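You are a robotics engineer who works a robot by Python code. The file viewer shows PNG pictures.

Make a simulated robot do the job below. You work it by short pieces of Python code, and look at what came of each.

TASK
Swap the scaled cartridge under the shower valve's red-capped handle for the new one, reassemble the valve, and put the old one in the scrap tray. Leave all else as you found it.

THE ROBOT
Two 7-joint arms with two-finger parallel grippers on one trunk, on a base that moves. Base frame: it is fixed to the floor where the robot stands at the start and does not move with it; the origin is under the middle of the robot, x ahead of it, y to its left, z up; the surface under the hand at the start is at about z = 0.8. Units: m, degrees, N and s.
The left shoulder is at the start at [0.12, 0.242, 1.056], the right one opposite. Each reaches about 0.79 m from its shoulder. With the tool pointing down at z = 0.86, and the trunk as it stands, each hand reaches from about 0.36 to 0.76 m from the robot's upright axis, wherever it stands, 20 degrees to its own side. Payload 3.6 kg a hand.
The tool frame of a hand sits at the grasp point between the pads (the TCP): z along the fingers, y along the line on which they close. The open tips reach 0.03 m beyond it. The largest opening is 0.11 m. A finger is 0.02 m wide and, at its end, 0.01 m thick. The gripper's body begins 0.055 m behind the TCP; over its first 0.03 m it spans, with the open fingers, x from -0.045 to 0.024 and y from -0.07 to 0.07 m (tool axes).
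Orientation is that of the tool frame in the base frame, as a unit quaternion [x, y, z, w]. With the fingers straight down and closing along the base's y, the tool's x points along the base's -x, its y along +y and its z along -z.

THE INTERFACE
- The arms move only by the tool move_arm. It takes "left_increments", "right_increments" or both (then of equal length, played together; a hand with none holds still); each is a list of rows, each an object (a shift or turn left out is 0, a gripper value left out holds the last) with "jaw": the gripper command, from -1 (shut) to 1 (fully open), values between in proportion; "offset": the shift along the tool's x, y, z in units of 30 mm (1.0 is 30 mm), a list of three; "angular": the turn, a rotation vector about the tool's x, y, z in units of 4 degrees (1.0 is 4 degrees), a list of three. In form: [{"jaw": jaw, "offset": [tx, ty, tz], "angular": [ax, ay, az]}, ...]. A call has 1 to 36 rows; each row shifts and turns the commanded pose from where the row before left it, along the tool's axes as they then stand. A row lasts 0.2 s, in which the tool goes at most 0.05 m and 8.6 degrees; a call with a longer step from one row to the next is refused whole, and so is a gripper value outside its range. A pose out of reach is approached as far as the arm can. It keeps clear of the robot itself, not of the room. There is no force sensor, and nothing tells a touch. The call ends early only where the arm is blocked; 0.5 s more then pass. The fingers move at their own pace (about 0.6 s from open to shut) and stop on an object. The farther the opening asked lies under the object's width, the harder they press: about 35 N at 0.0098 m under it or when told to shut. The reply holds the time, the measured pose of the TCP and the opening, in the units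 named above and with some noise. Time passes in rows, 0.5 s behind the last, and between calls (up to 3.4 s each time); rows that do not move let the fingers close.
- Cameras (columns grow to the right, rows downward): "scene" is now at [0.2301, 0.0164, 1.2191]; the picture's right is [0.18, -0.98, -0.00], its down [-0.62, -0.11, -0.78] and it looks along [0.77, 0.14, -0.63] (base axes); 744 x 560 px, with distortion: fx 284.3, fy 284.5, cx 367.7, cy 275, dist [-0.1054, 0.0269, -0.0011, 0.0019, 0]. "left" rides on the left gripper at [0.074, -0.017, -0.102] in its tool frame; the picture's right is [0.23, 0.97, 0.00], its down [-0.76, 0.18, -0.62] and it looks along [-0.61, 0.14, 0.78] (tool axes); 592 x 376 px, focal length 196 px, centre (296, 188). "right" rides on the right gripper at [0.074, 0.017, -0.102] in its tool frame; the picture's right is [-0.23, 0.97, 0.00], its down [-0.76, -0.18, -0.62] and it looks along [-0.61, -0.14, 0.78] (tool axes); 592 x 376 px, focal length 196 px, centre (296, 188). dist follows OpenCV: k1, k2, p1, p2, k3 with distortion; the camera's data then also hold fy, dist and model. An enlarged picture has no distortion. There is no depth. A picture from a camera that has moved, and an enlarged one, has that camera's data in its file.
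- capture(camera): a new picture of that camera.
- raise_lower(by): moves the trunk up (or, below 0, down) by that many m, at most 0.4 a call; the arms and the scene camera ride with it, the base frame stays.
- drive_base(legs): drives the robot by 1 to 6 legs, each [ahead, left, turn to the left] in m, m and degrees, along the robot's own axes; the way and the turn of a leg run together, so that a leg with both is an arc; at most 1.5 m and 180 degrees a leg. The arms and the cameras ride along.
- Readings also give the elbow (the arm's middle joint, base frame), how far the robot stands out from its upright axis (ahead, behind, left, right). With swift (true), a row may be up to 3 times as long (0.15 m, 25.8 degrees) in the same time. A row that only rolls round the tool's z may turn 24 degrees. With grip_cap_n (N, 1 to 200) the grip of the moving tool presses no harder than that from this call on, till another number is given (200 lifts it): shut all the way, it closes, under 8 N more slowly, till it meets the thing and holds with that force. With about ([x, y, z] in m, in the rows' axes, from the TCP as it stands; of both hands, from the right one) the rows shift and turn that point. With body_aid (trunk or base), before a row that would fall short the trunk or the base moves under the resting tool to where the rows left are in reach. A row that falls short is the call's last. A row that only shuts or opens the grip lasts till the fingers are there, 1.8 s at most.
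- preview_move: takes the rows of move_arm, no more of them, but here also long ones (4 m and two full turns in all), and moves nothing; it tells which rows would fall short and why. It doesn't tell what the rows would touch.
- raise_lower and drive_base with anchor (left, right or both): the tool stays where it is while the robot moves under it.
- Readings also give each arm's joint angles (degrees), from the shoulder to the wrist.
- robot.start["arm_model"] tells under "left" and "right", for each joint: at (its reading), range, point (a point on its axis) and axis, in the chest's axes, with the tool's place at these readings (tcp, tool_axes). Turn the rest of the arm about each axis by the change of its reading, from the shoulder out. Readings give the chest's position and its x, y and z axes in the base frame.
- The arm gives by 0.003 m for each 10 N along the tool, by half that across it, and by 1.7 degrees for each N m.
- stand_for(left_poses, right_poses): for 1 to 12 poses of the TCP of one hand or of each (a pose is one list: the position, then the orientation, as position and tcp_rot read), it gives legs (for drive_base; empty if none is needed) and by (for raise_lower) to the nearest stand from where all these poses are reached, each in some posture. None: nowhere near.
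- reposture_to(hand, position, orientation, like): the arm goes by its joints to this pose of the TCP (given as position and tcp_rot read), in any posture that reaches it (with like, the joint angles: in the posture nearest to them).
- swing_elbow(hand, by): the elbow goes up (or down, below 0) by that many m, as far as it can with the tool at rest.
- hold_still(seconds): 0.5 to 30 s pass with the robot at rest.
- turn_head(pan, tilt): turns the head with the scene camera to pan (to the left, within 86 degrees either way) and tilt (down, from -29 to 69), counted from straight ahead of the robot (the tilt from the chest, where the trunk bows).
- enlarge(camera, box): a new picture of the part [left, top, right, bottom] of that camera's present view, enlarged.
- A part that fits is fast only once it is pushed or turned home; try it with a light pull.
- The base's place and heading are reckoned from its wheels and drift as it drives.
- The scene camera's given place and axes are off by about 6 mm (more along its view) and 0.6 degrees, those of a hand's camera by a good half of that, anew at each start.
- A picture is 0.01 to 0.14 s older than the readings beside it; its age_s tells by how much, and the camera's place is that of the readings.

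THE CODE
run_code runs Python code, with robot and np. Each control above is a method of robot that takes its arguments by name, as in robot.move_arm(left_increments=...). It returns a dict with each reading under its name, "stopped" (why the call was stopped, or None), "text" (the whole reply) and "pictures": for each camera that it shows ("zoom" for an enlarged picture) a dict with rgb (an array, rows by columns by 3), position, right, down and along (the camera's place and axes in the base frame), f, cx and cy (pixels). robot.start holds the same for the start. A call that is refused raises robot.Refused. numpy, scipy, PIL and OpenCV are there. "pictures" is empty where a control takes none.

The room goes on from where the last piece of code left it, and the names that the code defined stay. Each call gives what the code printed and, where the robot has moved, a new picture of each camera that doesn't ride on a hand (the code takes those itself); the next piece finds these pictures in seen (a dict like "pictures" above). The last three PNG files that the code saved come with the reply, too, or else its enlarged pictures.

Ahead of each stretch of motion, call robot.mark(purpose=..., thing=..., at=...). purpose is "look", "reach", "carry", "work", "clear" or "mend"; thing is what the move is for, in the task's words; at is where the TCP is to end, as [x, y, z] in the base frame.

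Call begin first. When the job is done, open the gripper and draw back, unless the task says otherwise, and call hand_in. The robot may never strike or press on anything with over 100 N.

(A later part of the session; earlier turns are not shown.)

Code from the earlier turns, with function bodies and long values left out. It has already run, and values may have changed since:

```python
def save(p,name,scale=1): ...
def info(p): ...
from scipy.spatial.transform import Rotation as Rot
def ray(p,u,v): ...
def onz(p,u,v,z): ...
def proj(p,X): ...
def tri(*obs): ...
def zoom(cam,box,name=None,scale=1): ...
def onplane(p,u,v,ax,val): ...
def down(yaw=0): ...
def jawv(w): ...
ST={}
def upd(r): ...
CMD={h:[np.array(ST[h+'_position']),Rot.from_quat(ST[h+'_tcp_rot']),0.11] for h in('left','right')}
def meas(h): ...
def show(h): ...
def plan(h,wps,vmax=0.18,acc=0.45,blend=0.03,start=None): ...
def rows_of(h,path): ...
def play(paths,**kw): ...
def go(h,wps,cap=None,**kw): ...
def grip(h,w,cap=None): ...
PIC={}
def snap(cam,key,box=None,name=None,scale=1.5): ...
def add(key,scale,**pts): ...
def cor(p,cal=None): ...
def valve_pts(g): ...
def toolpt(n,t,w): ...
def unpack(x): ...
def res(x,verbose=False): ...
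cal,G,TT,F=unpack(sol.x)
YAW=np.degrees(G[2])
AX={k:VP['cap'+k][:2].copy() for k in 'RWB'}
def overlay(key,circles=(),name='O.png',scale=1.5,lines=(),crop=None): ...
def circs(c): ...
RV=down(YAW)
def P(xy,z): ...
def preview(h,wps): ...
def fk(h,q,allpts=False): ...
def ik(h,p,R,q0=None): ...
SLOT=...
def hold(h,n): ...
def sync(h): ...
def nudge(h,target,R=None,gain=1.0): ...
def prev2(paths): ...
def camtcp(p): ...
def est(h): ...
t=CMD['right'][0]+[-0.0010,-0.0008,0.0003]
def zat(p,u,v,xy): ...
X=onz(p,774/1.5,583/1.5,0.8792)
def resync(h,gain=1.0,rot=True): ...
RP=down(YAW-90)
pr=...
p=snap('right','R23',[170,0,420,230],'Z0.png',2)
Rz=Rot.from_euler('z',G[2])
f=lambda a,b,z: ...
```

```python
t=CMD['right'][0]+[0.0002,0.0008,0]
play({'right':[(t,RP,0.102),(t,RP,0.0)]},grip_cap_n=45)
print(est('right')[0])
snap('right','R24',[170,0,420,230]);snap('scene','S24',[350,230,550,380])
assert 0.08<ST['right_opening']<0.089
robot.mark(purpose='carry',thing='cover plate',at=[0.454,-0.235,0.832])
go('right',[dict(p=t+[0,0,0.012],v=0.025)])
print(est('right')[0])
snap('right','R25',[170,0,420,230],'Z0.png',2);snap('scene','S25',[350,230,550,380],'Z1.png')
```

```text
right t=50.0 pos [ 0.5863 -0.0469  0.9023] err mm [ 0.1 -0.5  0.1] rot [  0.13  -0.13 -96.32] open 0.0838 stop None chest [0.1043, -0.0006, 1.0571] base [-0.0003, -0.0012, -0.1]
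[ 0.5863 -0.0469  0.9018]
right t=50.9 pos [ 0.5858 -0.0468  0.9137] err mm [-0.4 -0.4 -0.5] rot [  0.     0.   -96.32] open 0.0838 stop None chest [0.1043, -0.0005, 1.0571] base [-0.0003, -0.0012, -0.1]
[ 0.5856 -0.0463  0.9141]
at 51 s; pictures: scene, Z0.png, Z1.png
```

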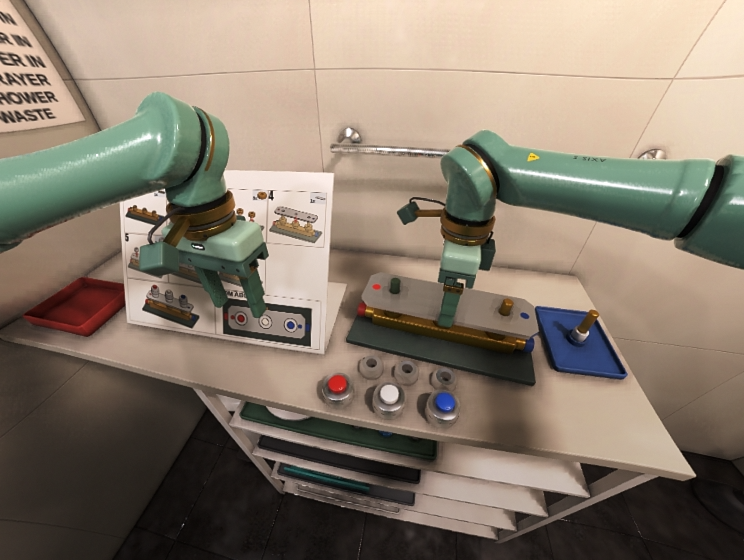

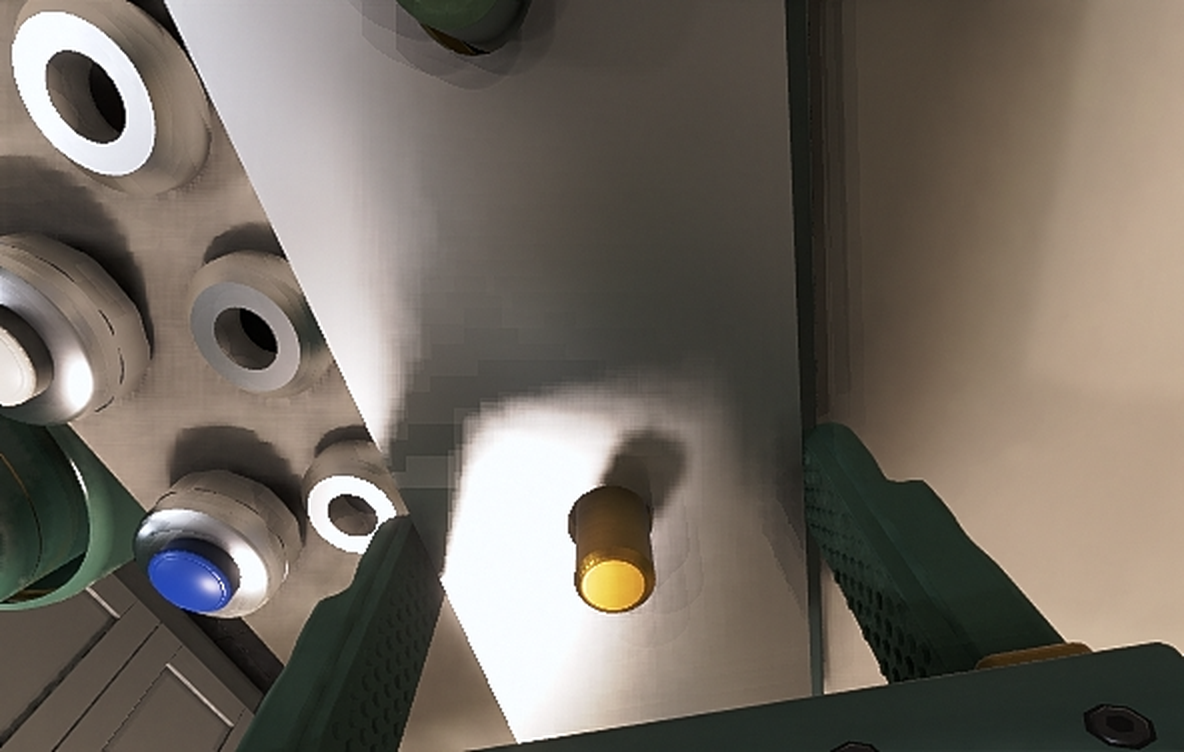

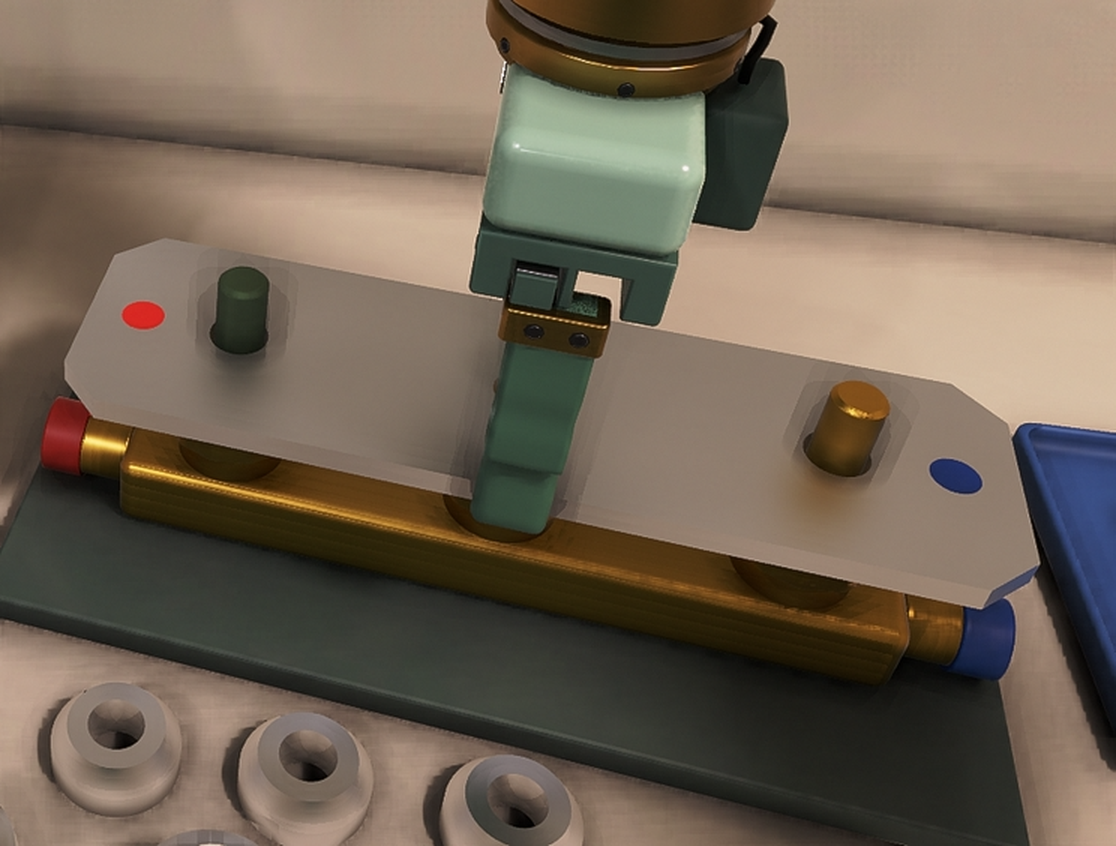

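```python
PL=np.array([0.452,-0.238]);RPT=down(-90)
t=CMD['right'][0].copy()
pr=plan('right',[dict(p=P(t,0.95),v=0.04,b=0.003),dict(p=P(t,0.972),v=0.08,b=0.015),dict(p=P((0.49,-0.17),0.955),R=down(-92),v=0.15),dict(p=P(PL,0.90),R=RPT,v=0.15),dict(p=P(PL,0.843),v=0.09),dict(p=P(PL,0.8322),v=0.02)],acc=0.35)
resync('left',0.8)
pl=hold('left',10)+plan('left',[dict(p=P((0.52,0.08),0.975),R=RV,w=0.058),dict(p=P(AX['R'],0.972),b=0.02),dict(p=P(AX['R'],0.935),v=0.07)])
if prev2({'left':pl,'right':pr}):
    play({'left':pl,'right':pr})
    print(est('right')[0],est('left')[0])
    snap('right','R26',[170,0,420,230],'Z0.png',2)
    snap('left','L26',[200,60,400,187],'Z1.png',2)
    snap('scene','S26',[350,250,470,340],'Z2.png')
```

```text
22 every row is in reach
left t=55.7 pos [0.5949 0.0409 0.9327] err mm [-1.  -1.6 -2.3] rot [ 0.    0.   -6.19] open 0.058 stop None chest [0.1053, 0.0001, 1.056] base [-0.0003, -0.0012, -0.1]
right t=55.7 pos [ 0.4509 -0.2392  0.8331] err mm [-1.1 -1.2  0.9] rot [ -0.25   0.25 -90.  ] open 0.0838 stop None chest [0.1053, 0.0001, 1.056] base [-0.0003, -0.0012, -0.1]
[ 0.4516 -0.2391  0.8324] [0.5942 0.0403 0.9326]
at 56 s; pictures: scene, Z0.png, Z1.png, Z2.png
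```

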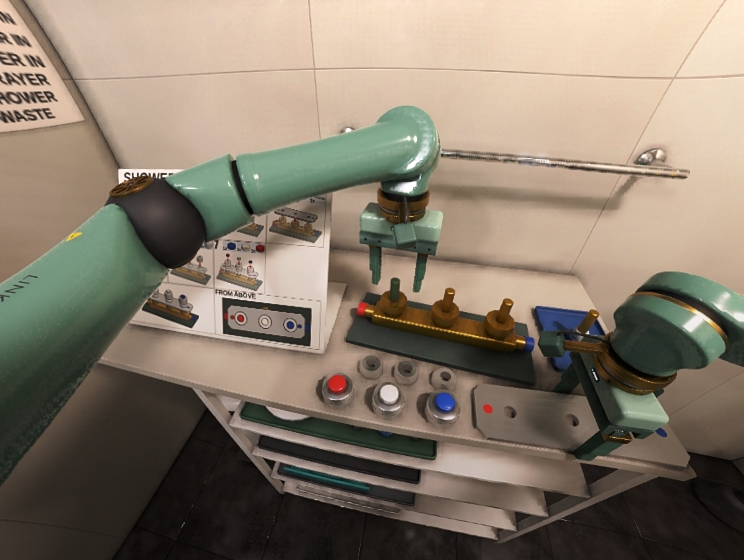

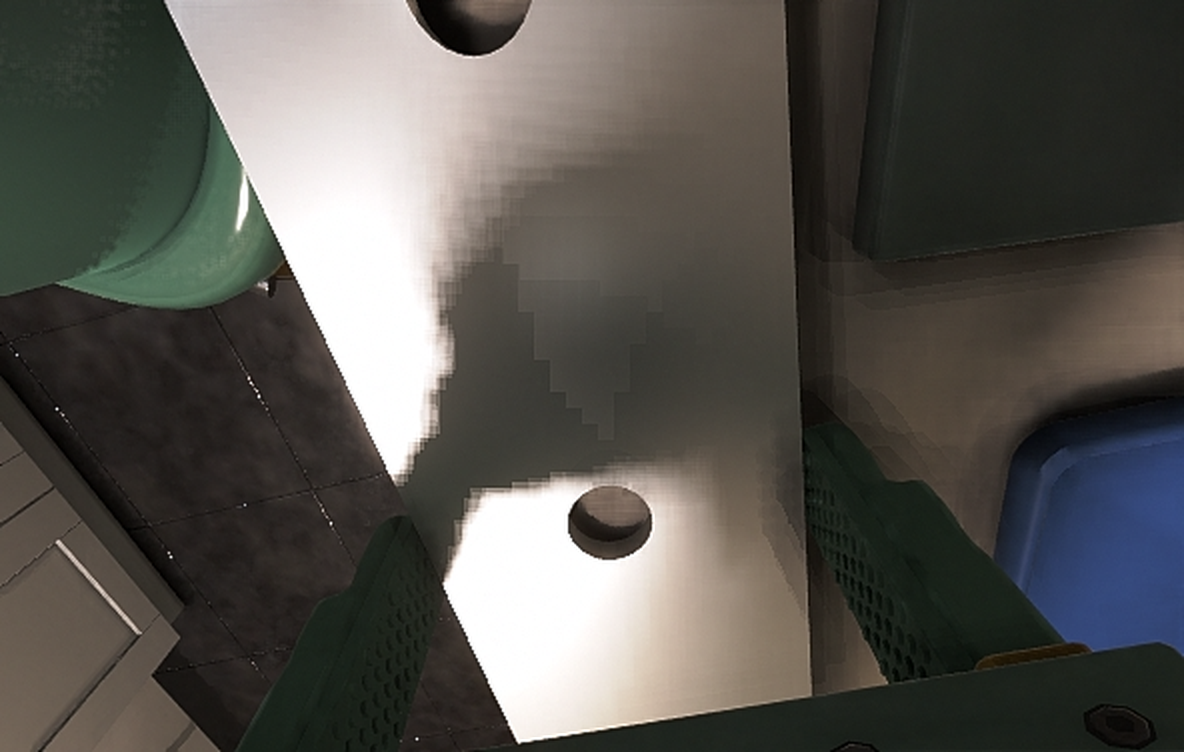

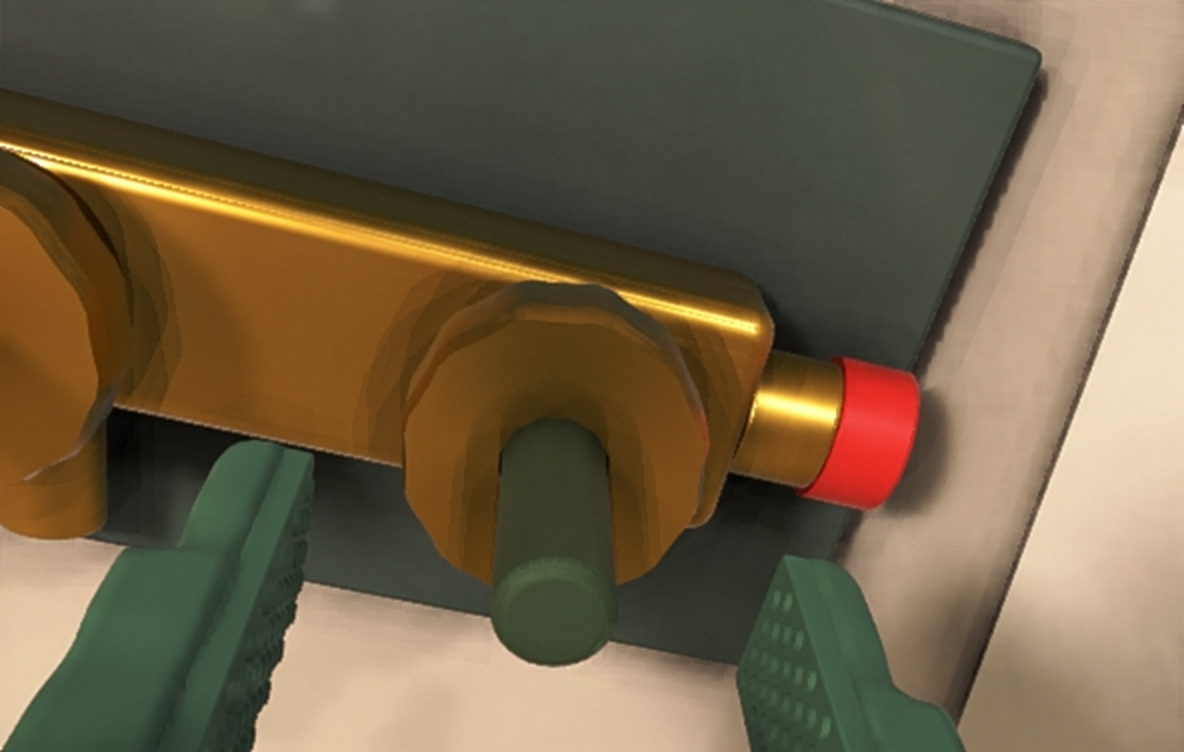

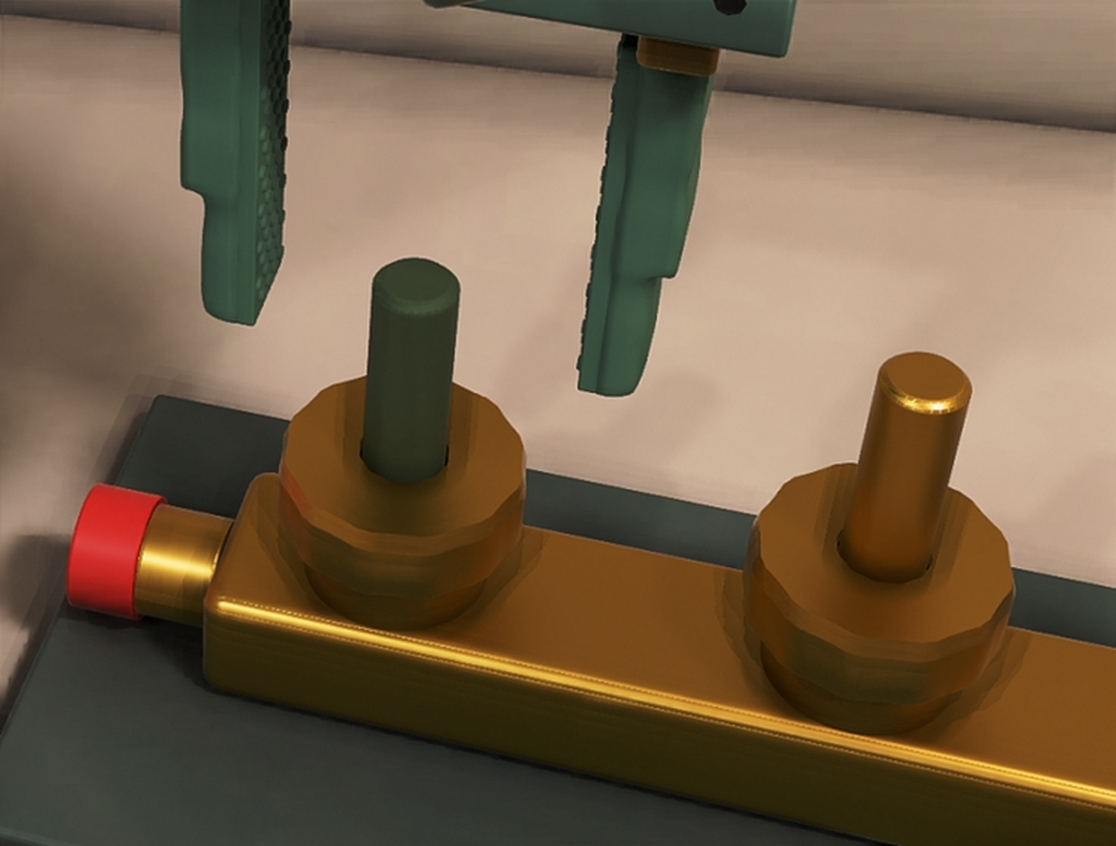

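```python
cs=[(AX['R'],0.911,0.0075),(AX['R'],0.871,0.023),(AX['R'],0.856,0.023),(AX['R'],0.838,0.018)]
overlay('S26',cs,'Z0.png');overlay('L26',cs,'Z1.png',2)
top=tri((cor(PIC['S5c']),637/1.5,226/1.5),(cor(PIC['R5']),0/2,520/2))
print(top)
print('body top centre',tri((cor(PIC['S5c']),540/1.5,359/1.5),(cor(PIC['R5']),48/2,414/2)))
print('ring top centre',tri((cor(PIC['S5c']),503/1.5,402/1.5),(cor(PIC['R5']),70/2,379/2)))
c=(0.603,-0.305)
snap('scene','S26b',[440,360,700,480],'Z2.png')
```

```text
(array([ 0.6193, -0.3055,  0.8715]), [0.0009, 0.0009])
body top centre (array([ 0.6116, -0.3004,  0.8339]), [0.0001, 0.0001])
ring top centre (array([ 0.6096, -0.2975,  0.8198]), [0.0002, 0.0002])
at 56 s; pictures: Z0.png, Z1.png, Z2.png
```

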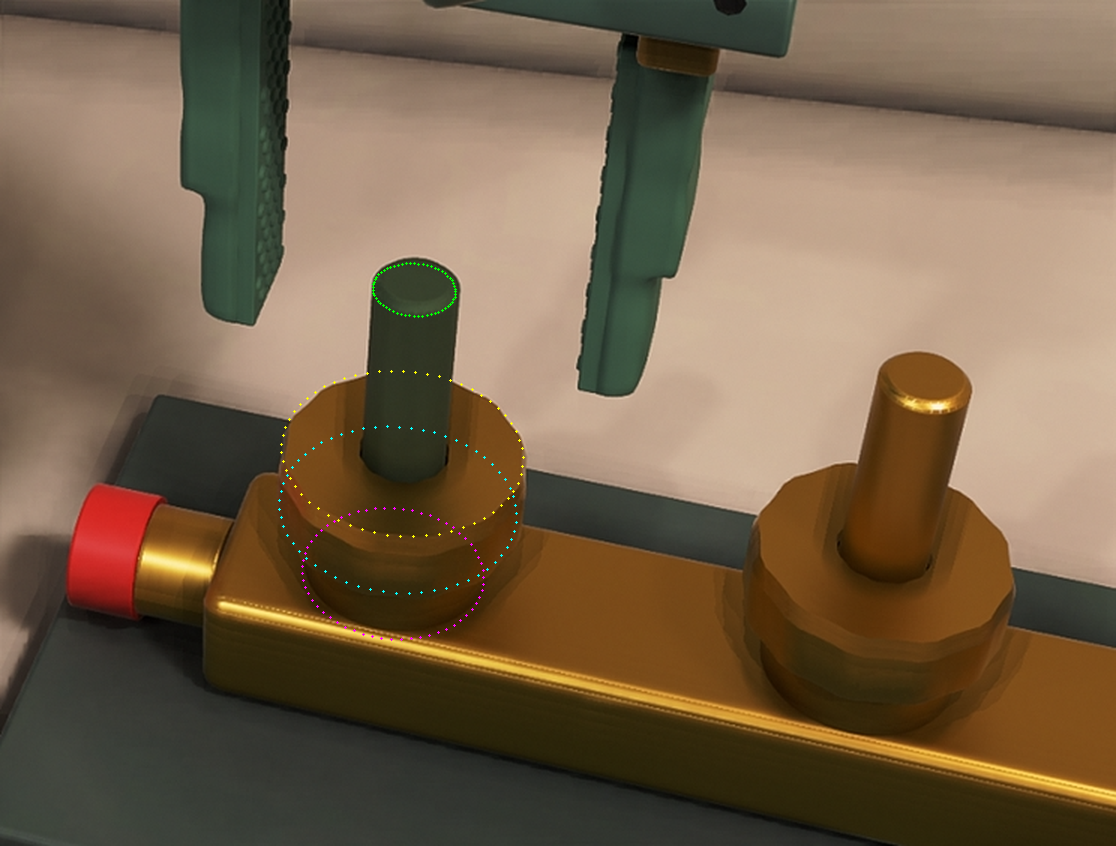

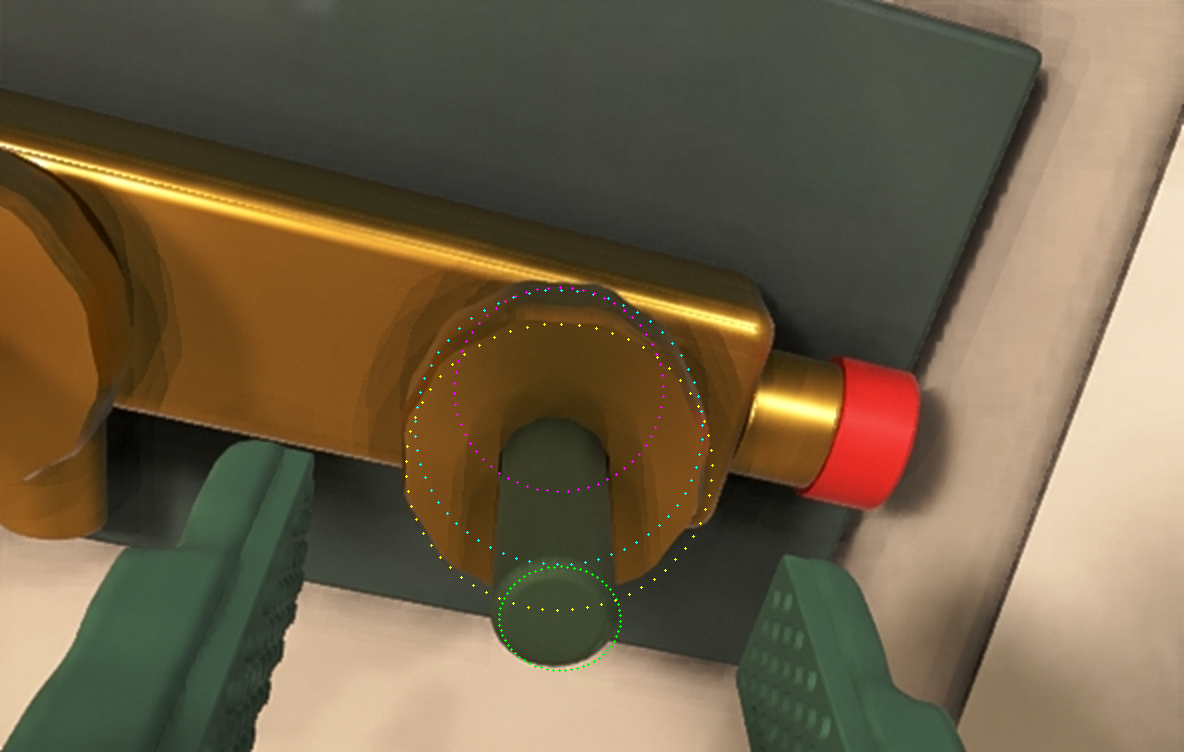

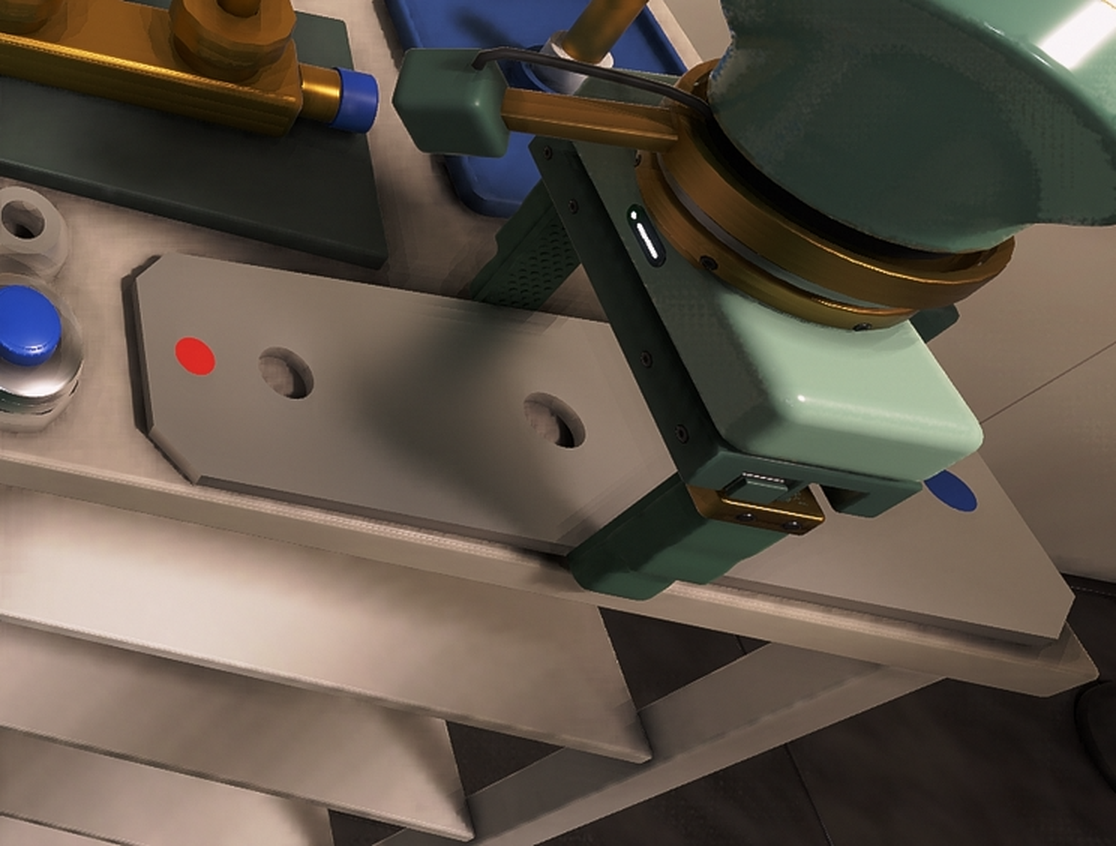

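```python
AX['R']=np.array([0.5955,0.0421])
resync('left',0.9)
robot.mark(purpose='reach',thing='red bonnet nut',at=P(AX['R'],0.8875).tolist())
pl=plan('left',[dict(p=P(AX['R'],0.915),R=RV,v=0.07,b=0.005),dict(p=P(AX['R'],0.8875),v=0.05)])
t=CMD['right'][0]+[0,0,-0.0008]
pr=[(t,RPT,0.0),(t,RPT,0.0),(t,RPT,0.10)]
play({'left':pl,'right':pr})
PLATE_TCP=est('right');print(PLATE_TCP[0],est('left')[0])
snap('right','R27',[170,0,420,230],'Z0.png',2)
snap('left','L27',[200,80,400,207],'Z1.png',2)
snap('scene','S27',[350,250,470,340],'Z2.png')
```

```text
left t=57.2 pos [0.5961 0.0429 0.8891] err mm [0.6 0.8 1.6] rot [ 0.11  0.   -6.65] open 0.058 stop None chest [0.105, 0.0002, 1.0564] base [-0.0003, -0.0012, -0.1]
right t=57.2 pos [ 0.4513 -0.2386  0.8317] err mm [-0.7 -0.6  0.3] rot [ -0.25   0.25 -90.  ] open 0.0995 stop None chest [0.105, 0.0002, 1.0564] base [-0.0003, -0.0012, -0.1]
[ 0.4517 -0.2376  0.8315] [0.5962 0.0433 0.8891]
at 57 s; pictures: scene, Z0.png, Z1.png, Z2.png
```

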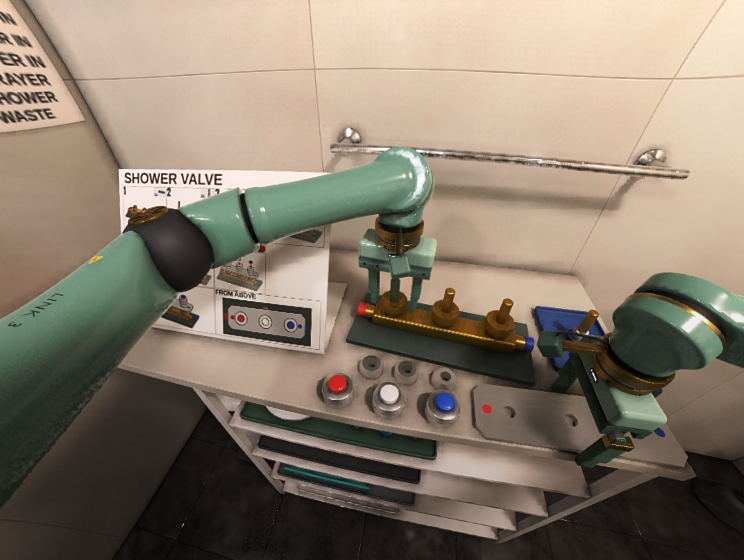

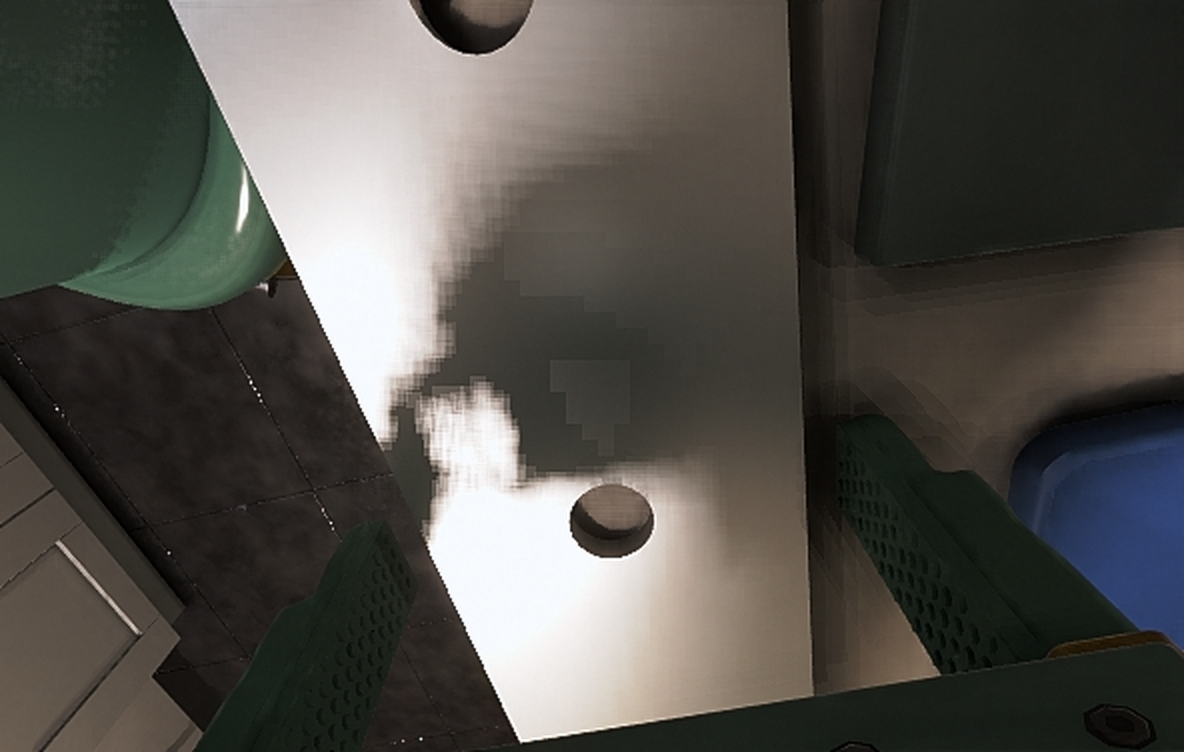

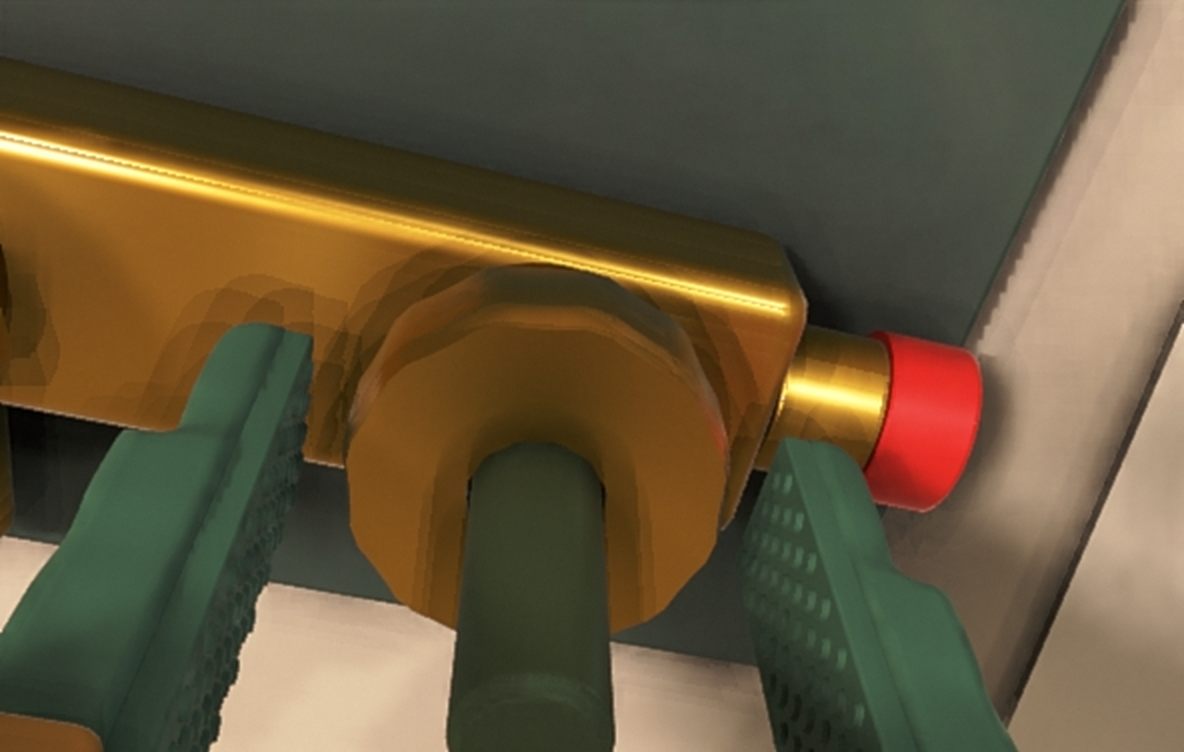

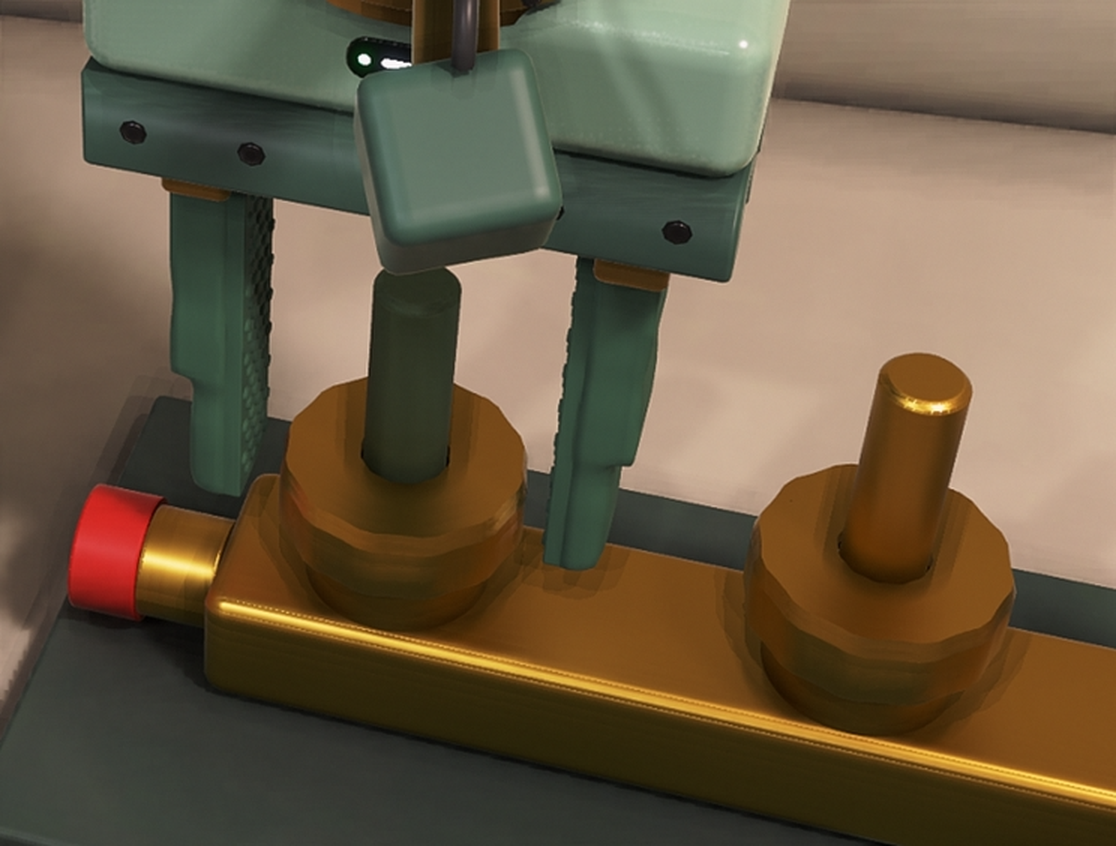

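```python
t=CMD['left'][0]+[-0.0006,-0.0007,-0.0015]
play({'left':[(t,RV,0.058),(t,RV,0.0)]},grip_cap_n=20)
NUT_GRIP=est('left')[0];print(NUT_GRIP)
snap('left','L28',[200,80,400,207],'Z0.png',2)
robot.mark(purpose='carry',thing='red bonnet nut',at=[0.484,0.13,0.833])
go('left',[dict(p=t+[0,0,0.010],v=0.025)])
print(est('left')[0])
snap('left','L29',[200,80,400,207],'Z1.png',2)
snap('scene','S29',[350,250,470,340],'Z2.png')
```

```text
left t=58.0 pos [0.5952 0.0422 0.8875] err mm [0.3 0.8 1.5] rot [ 0.11  0.11 -6.65] open 0.0473 stop None chest [0.1049, 0.0003, 1.0564] base [-0.0003, -0.0012, -0.1]
[0.5956 0.0425 0.8867]
left t=59.2 pos [0.5965 0.0414 0.8943] err mm [ 1.6  0.  -1.7] rot [ 0.23 -0.11 -6.42] open 0.0471 stop None chest [0.1058, 0.0004, 1.0563] base [-0.0003, -0.0012, -0.1]
[0.5958 0.0419 0.8944]
at 59 s; pictures: scene, Z0.png, Z1.png, Z2.png
```

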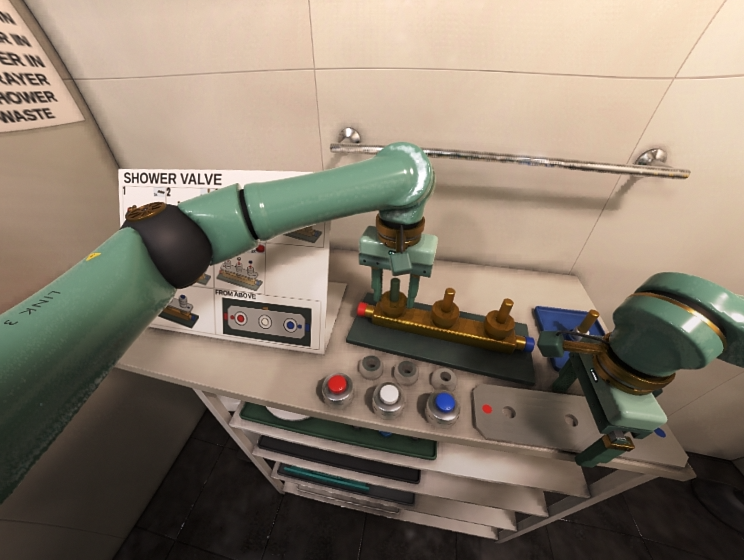

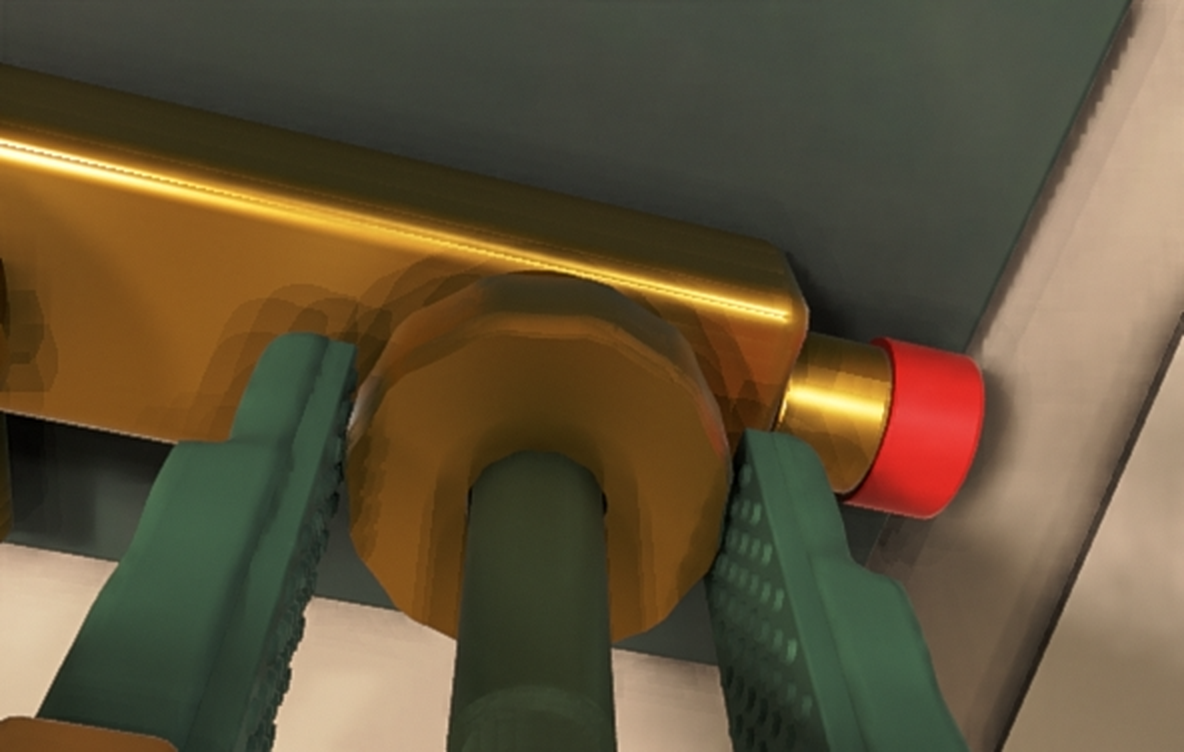

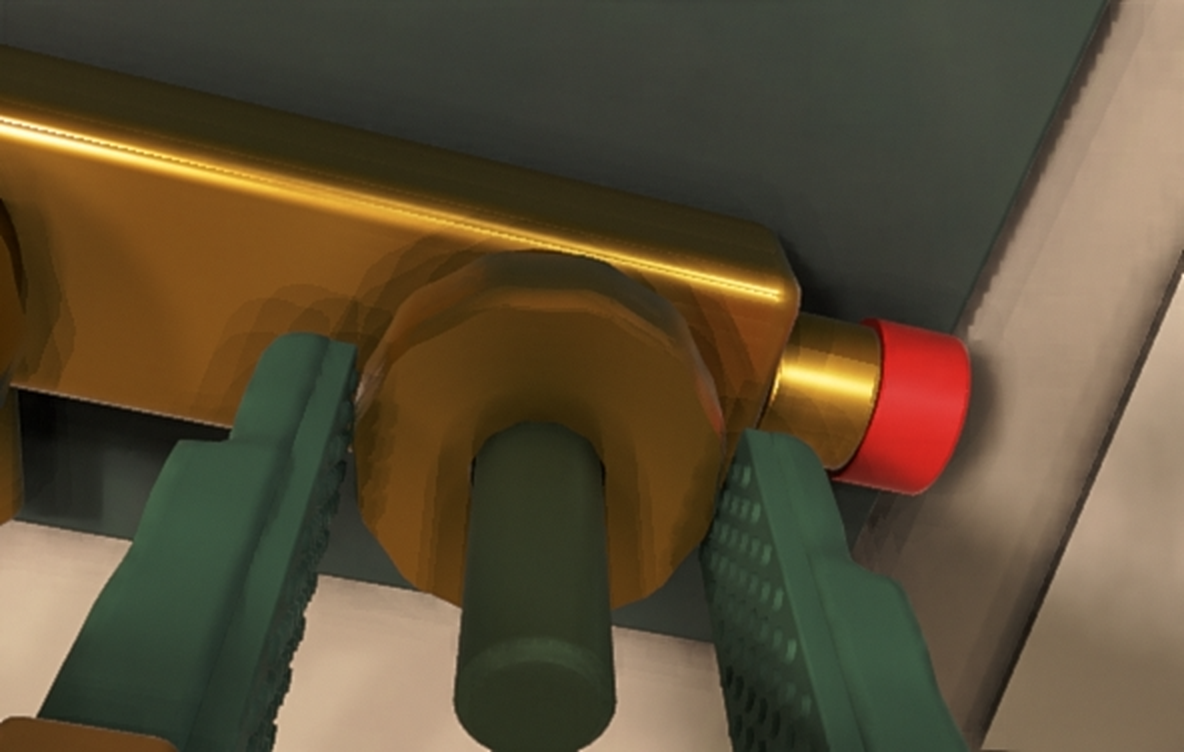

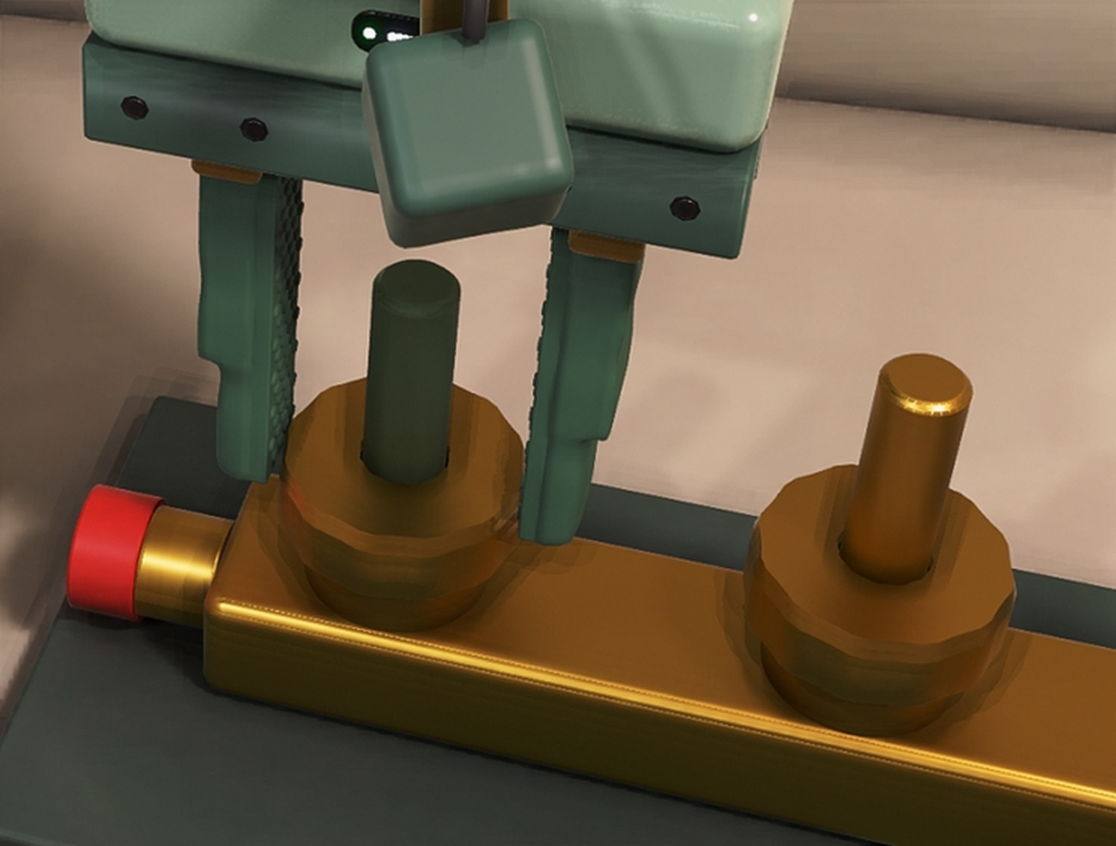

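```python
robot.mark(purpose='work',thing='red bonnet nut',at=[0.5956,0.042,0.894])
t=CMD['left'][0]+[0,0,-0.0022]
play({'left':[(t,down(YAW+a),0.0) for a in (0,2,5,8,11,12)]},grip_cap_n=25)
print(est('left')[0],ST['left_joint angles'])
snap('left','L30',[200,80,400,207],'Z1.png',2)
snap('scene','S30',[350,250,470,340],'Z2.png')
```

```text
left t=60.7 pos [0.5965 0.0413 0.8944] err mm [ 1.6 -0.1  0.6] rot [0.23 0.   4.93] open 0.0471 stop None chest [0.1053, 0.0004, 1.0564] base [-0.0003, -0.0012, -0.1]
[0.5963 0.0425 0.8934] [108.5, 12.5, -86.3, 74.3, 129.1, -116.1, 105.6]
at 61 s; pictures: scene, Z1.png, Z2.png
```

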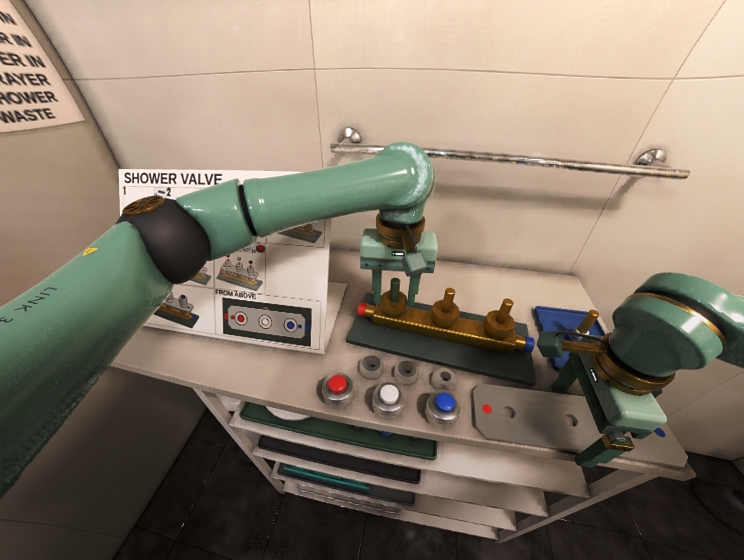

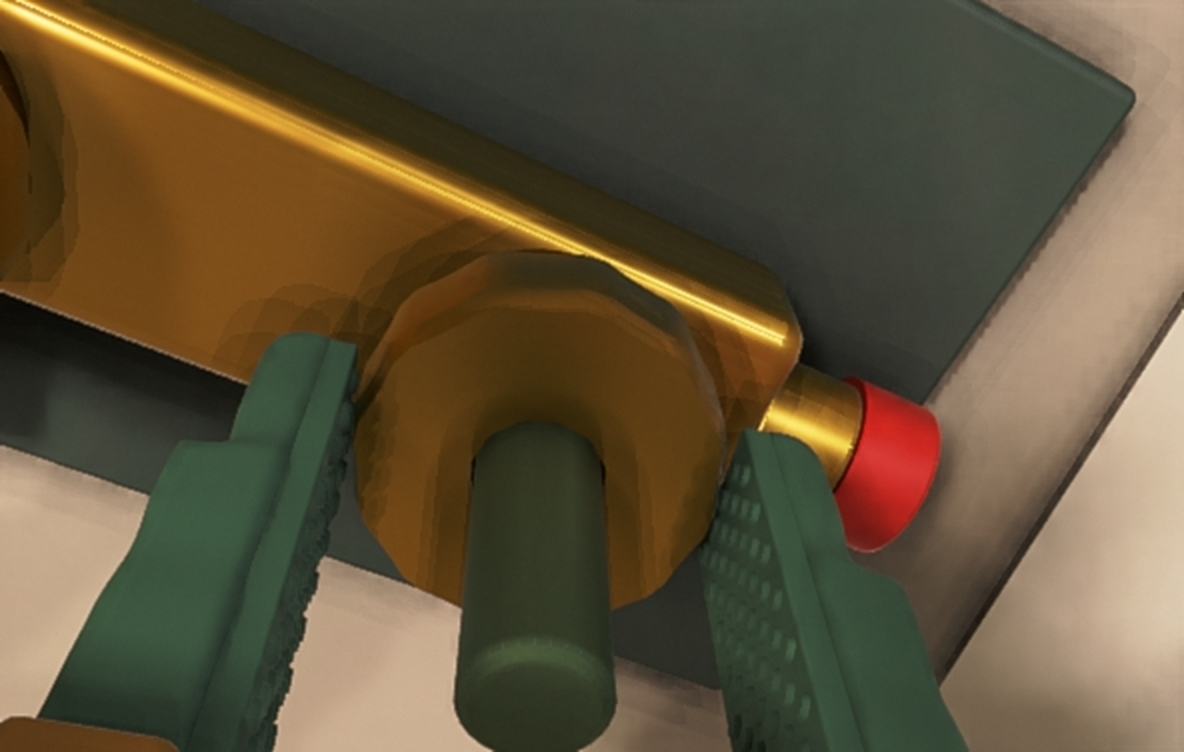

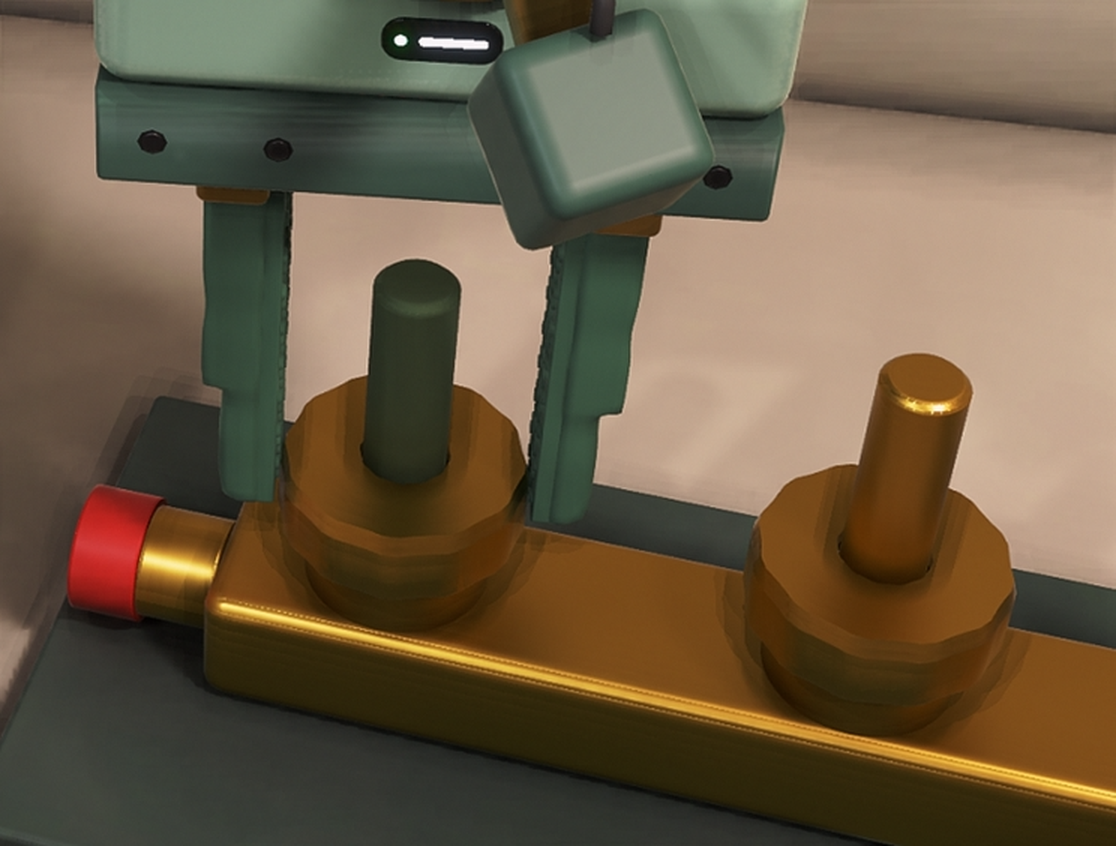

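```python
def twist(h,p0,p1,a0,a1,w,step=9):
    n=max(2,int(np.ceil(abs(a1-a0)/step))+1)
    v=np.ones(n);v[0]=v[-1]=0.5;s=np.cumsum(v)/v.sum()
    return [(np.array(p0)+(np.array(p1)-p0)*f,down(a0+(a1-a0)*f),w) for f in s]
t=CMD['left'][0].copy()
play({'left':twist('left',t,t+[0,0,0.001],YAW+12,YAW+72,0.0,step=8)})
print(est('left')[0],ST['left_joint angles'])
snap('left','L31',[200,80,400,207],'Z1.png',2)
snap('scene','S31',[350,250,470,340],'Z2.png')
```

```text
left t=62.7 pos [0.5968 0.0409 0.8947] err mm [ 1.9 -0.5 -0.1] rot [ 0.12 -0.12 65.25] open 0.0471 stop None chest [0.1054, 0.0004, 1.0563] base [-0.0003, -0.0012, -0.1]
[0.5961 0.0417 0.8942] [116.5, 12.2, -99.0, 74.3, 133.6, -104.0, 158.8]
at 63 s; pictures: scene, Z1.png, Z2.png
```

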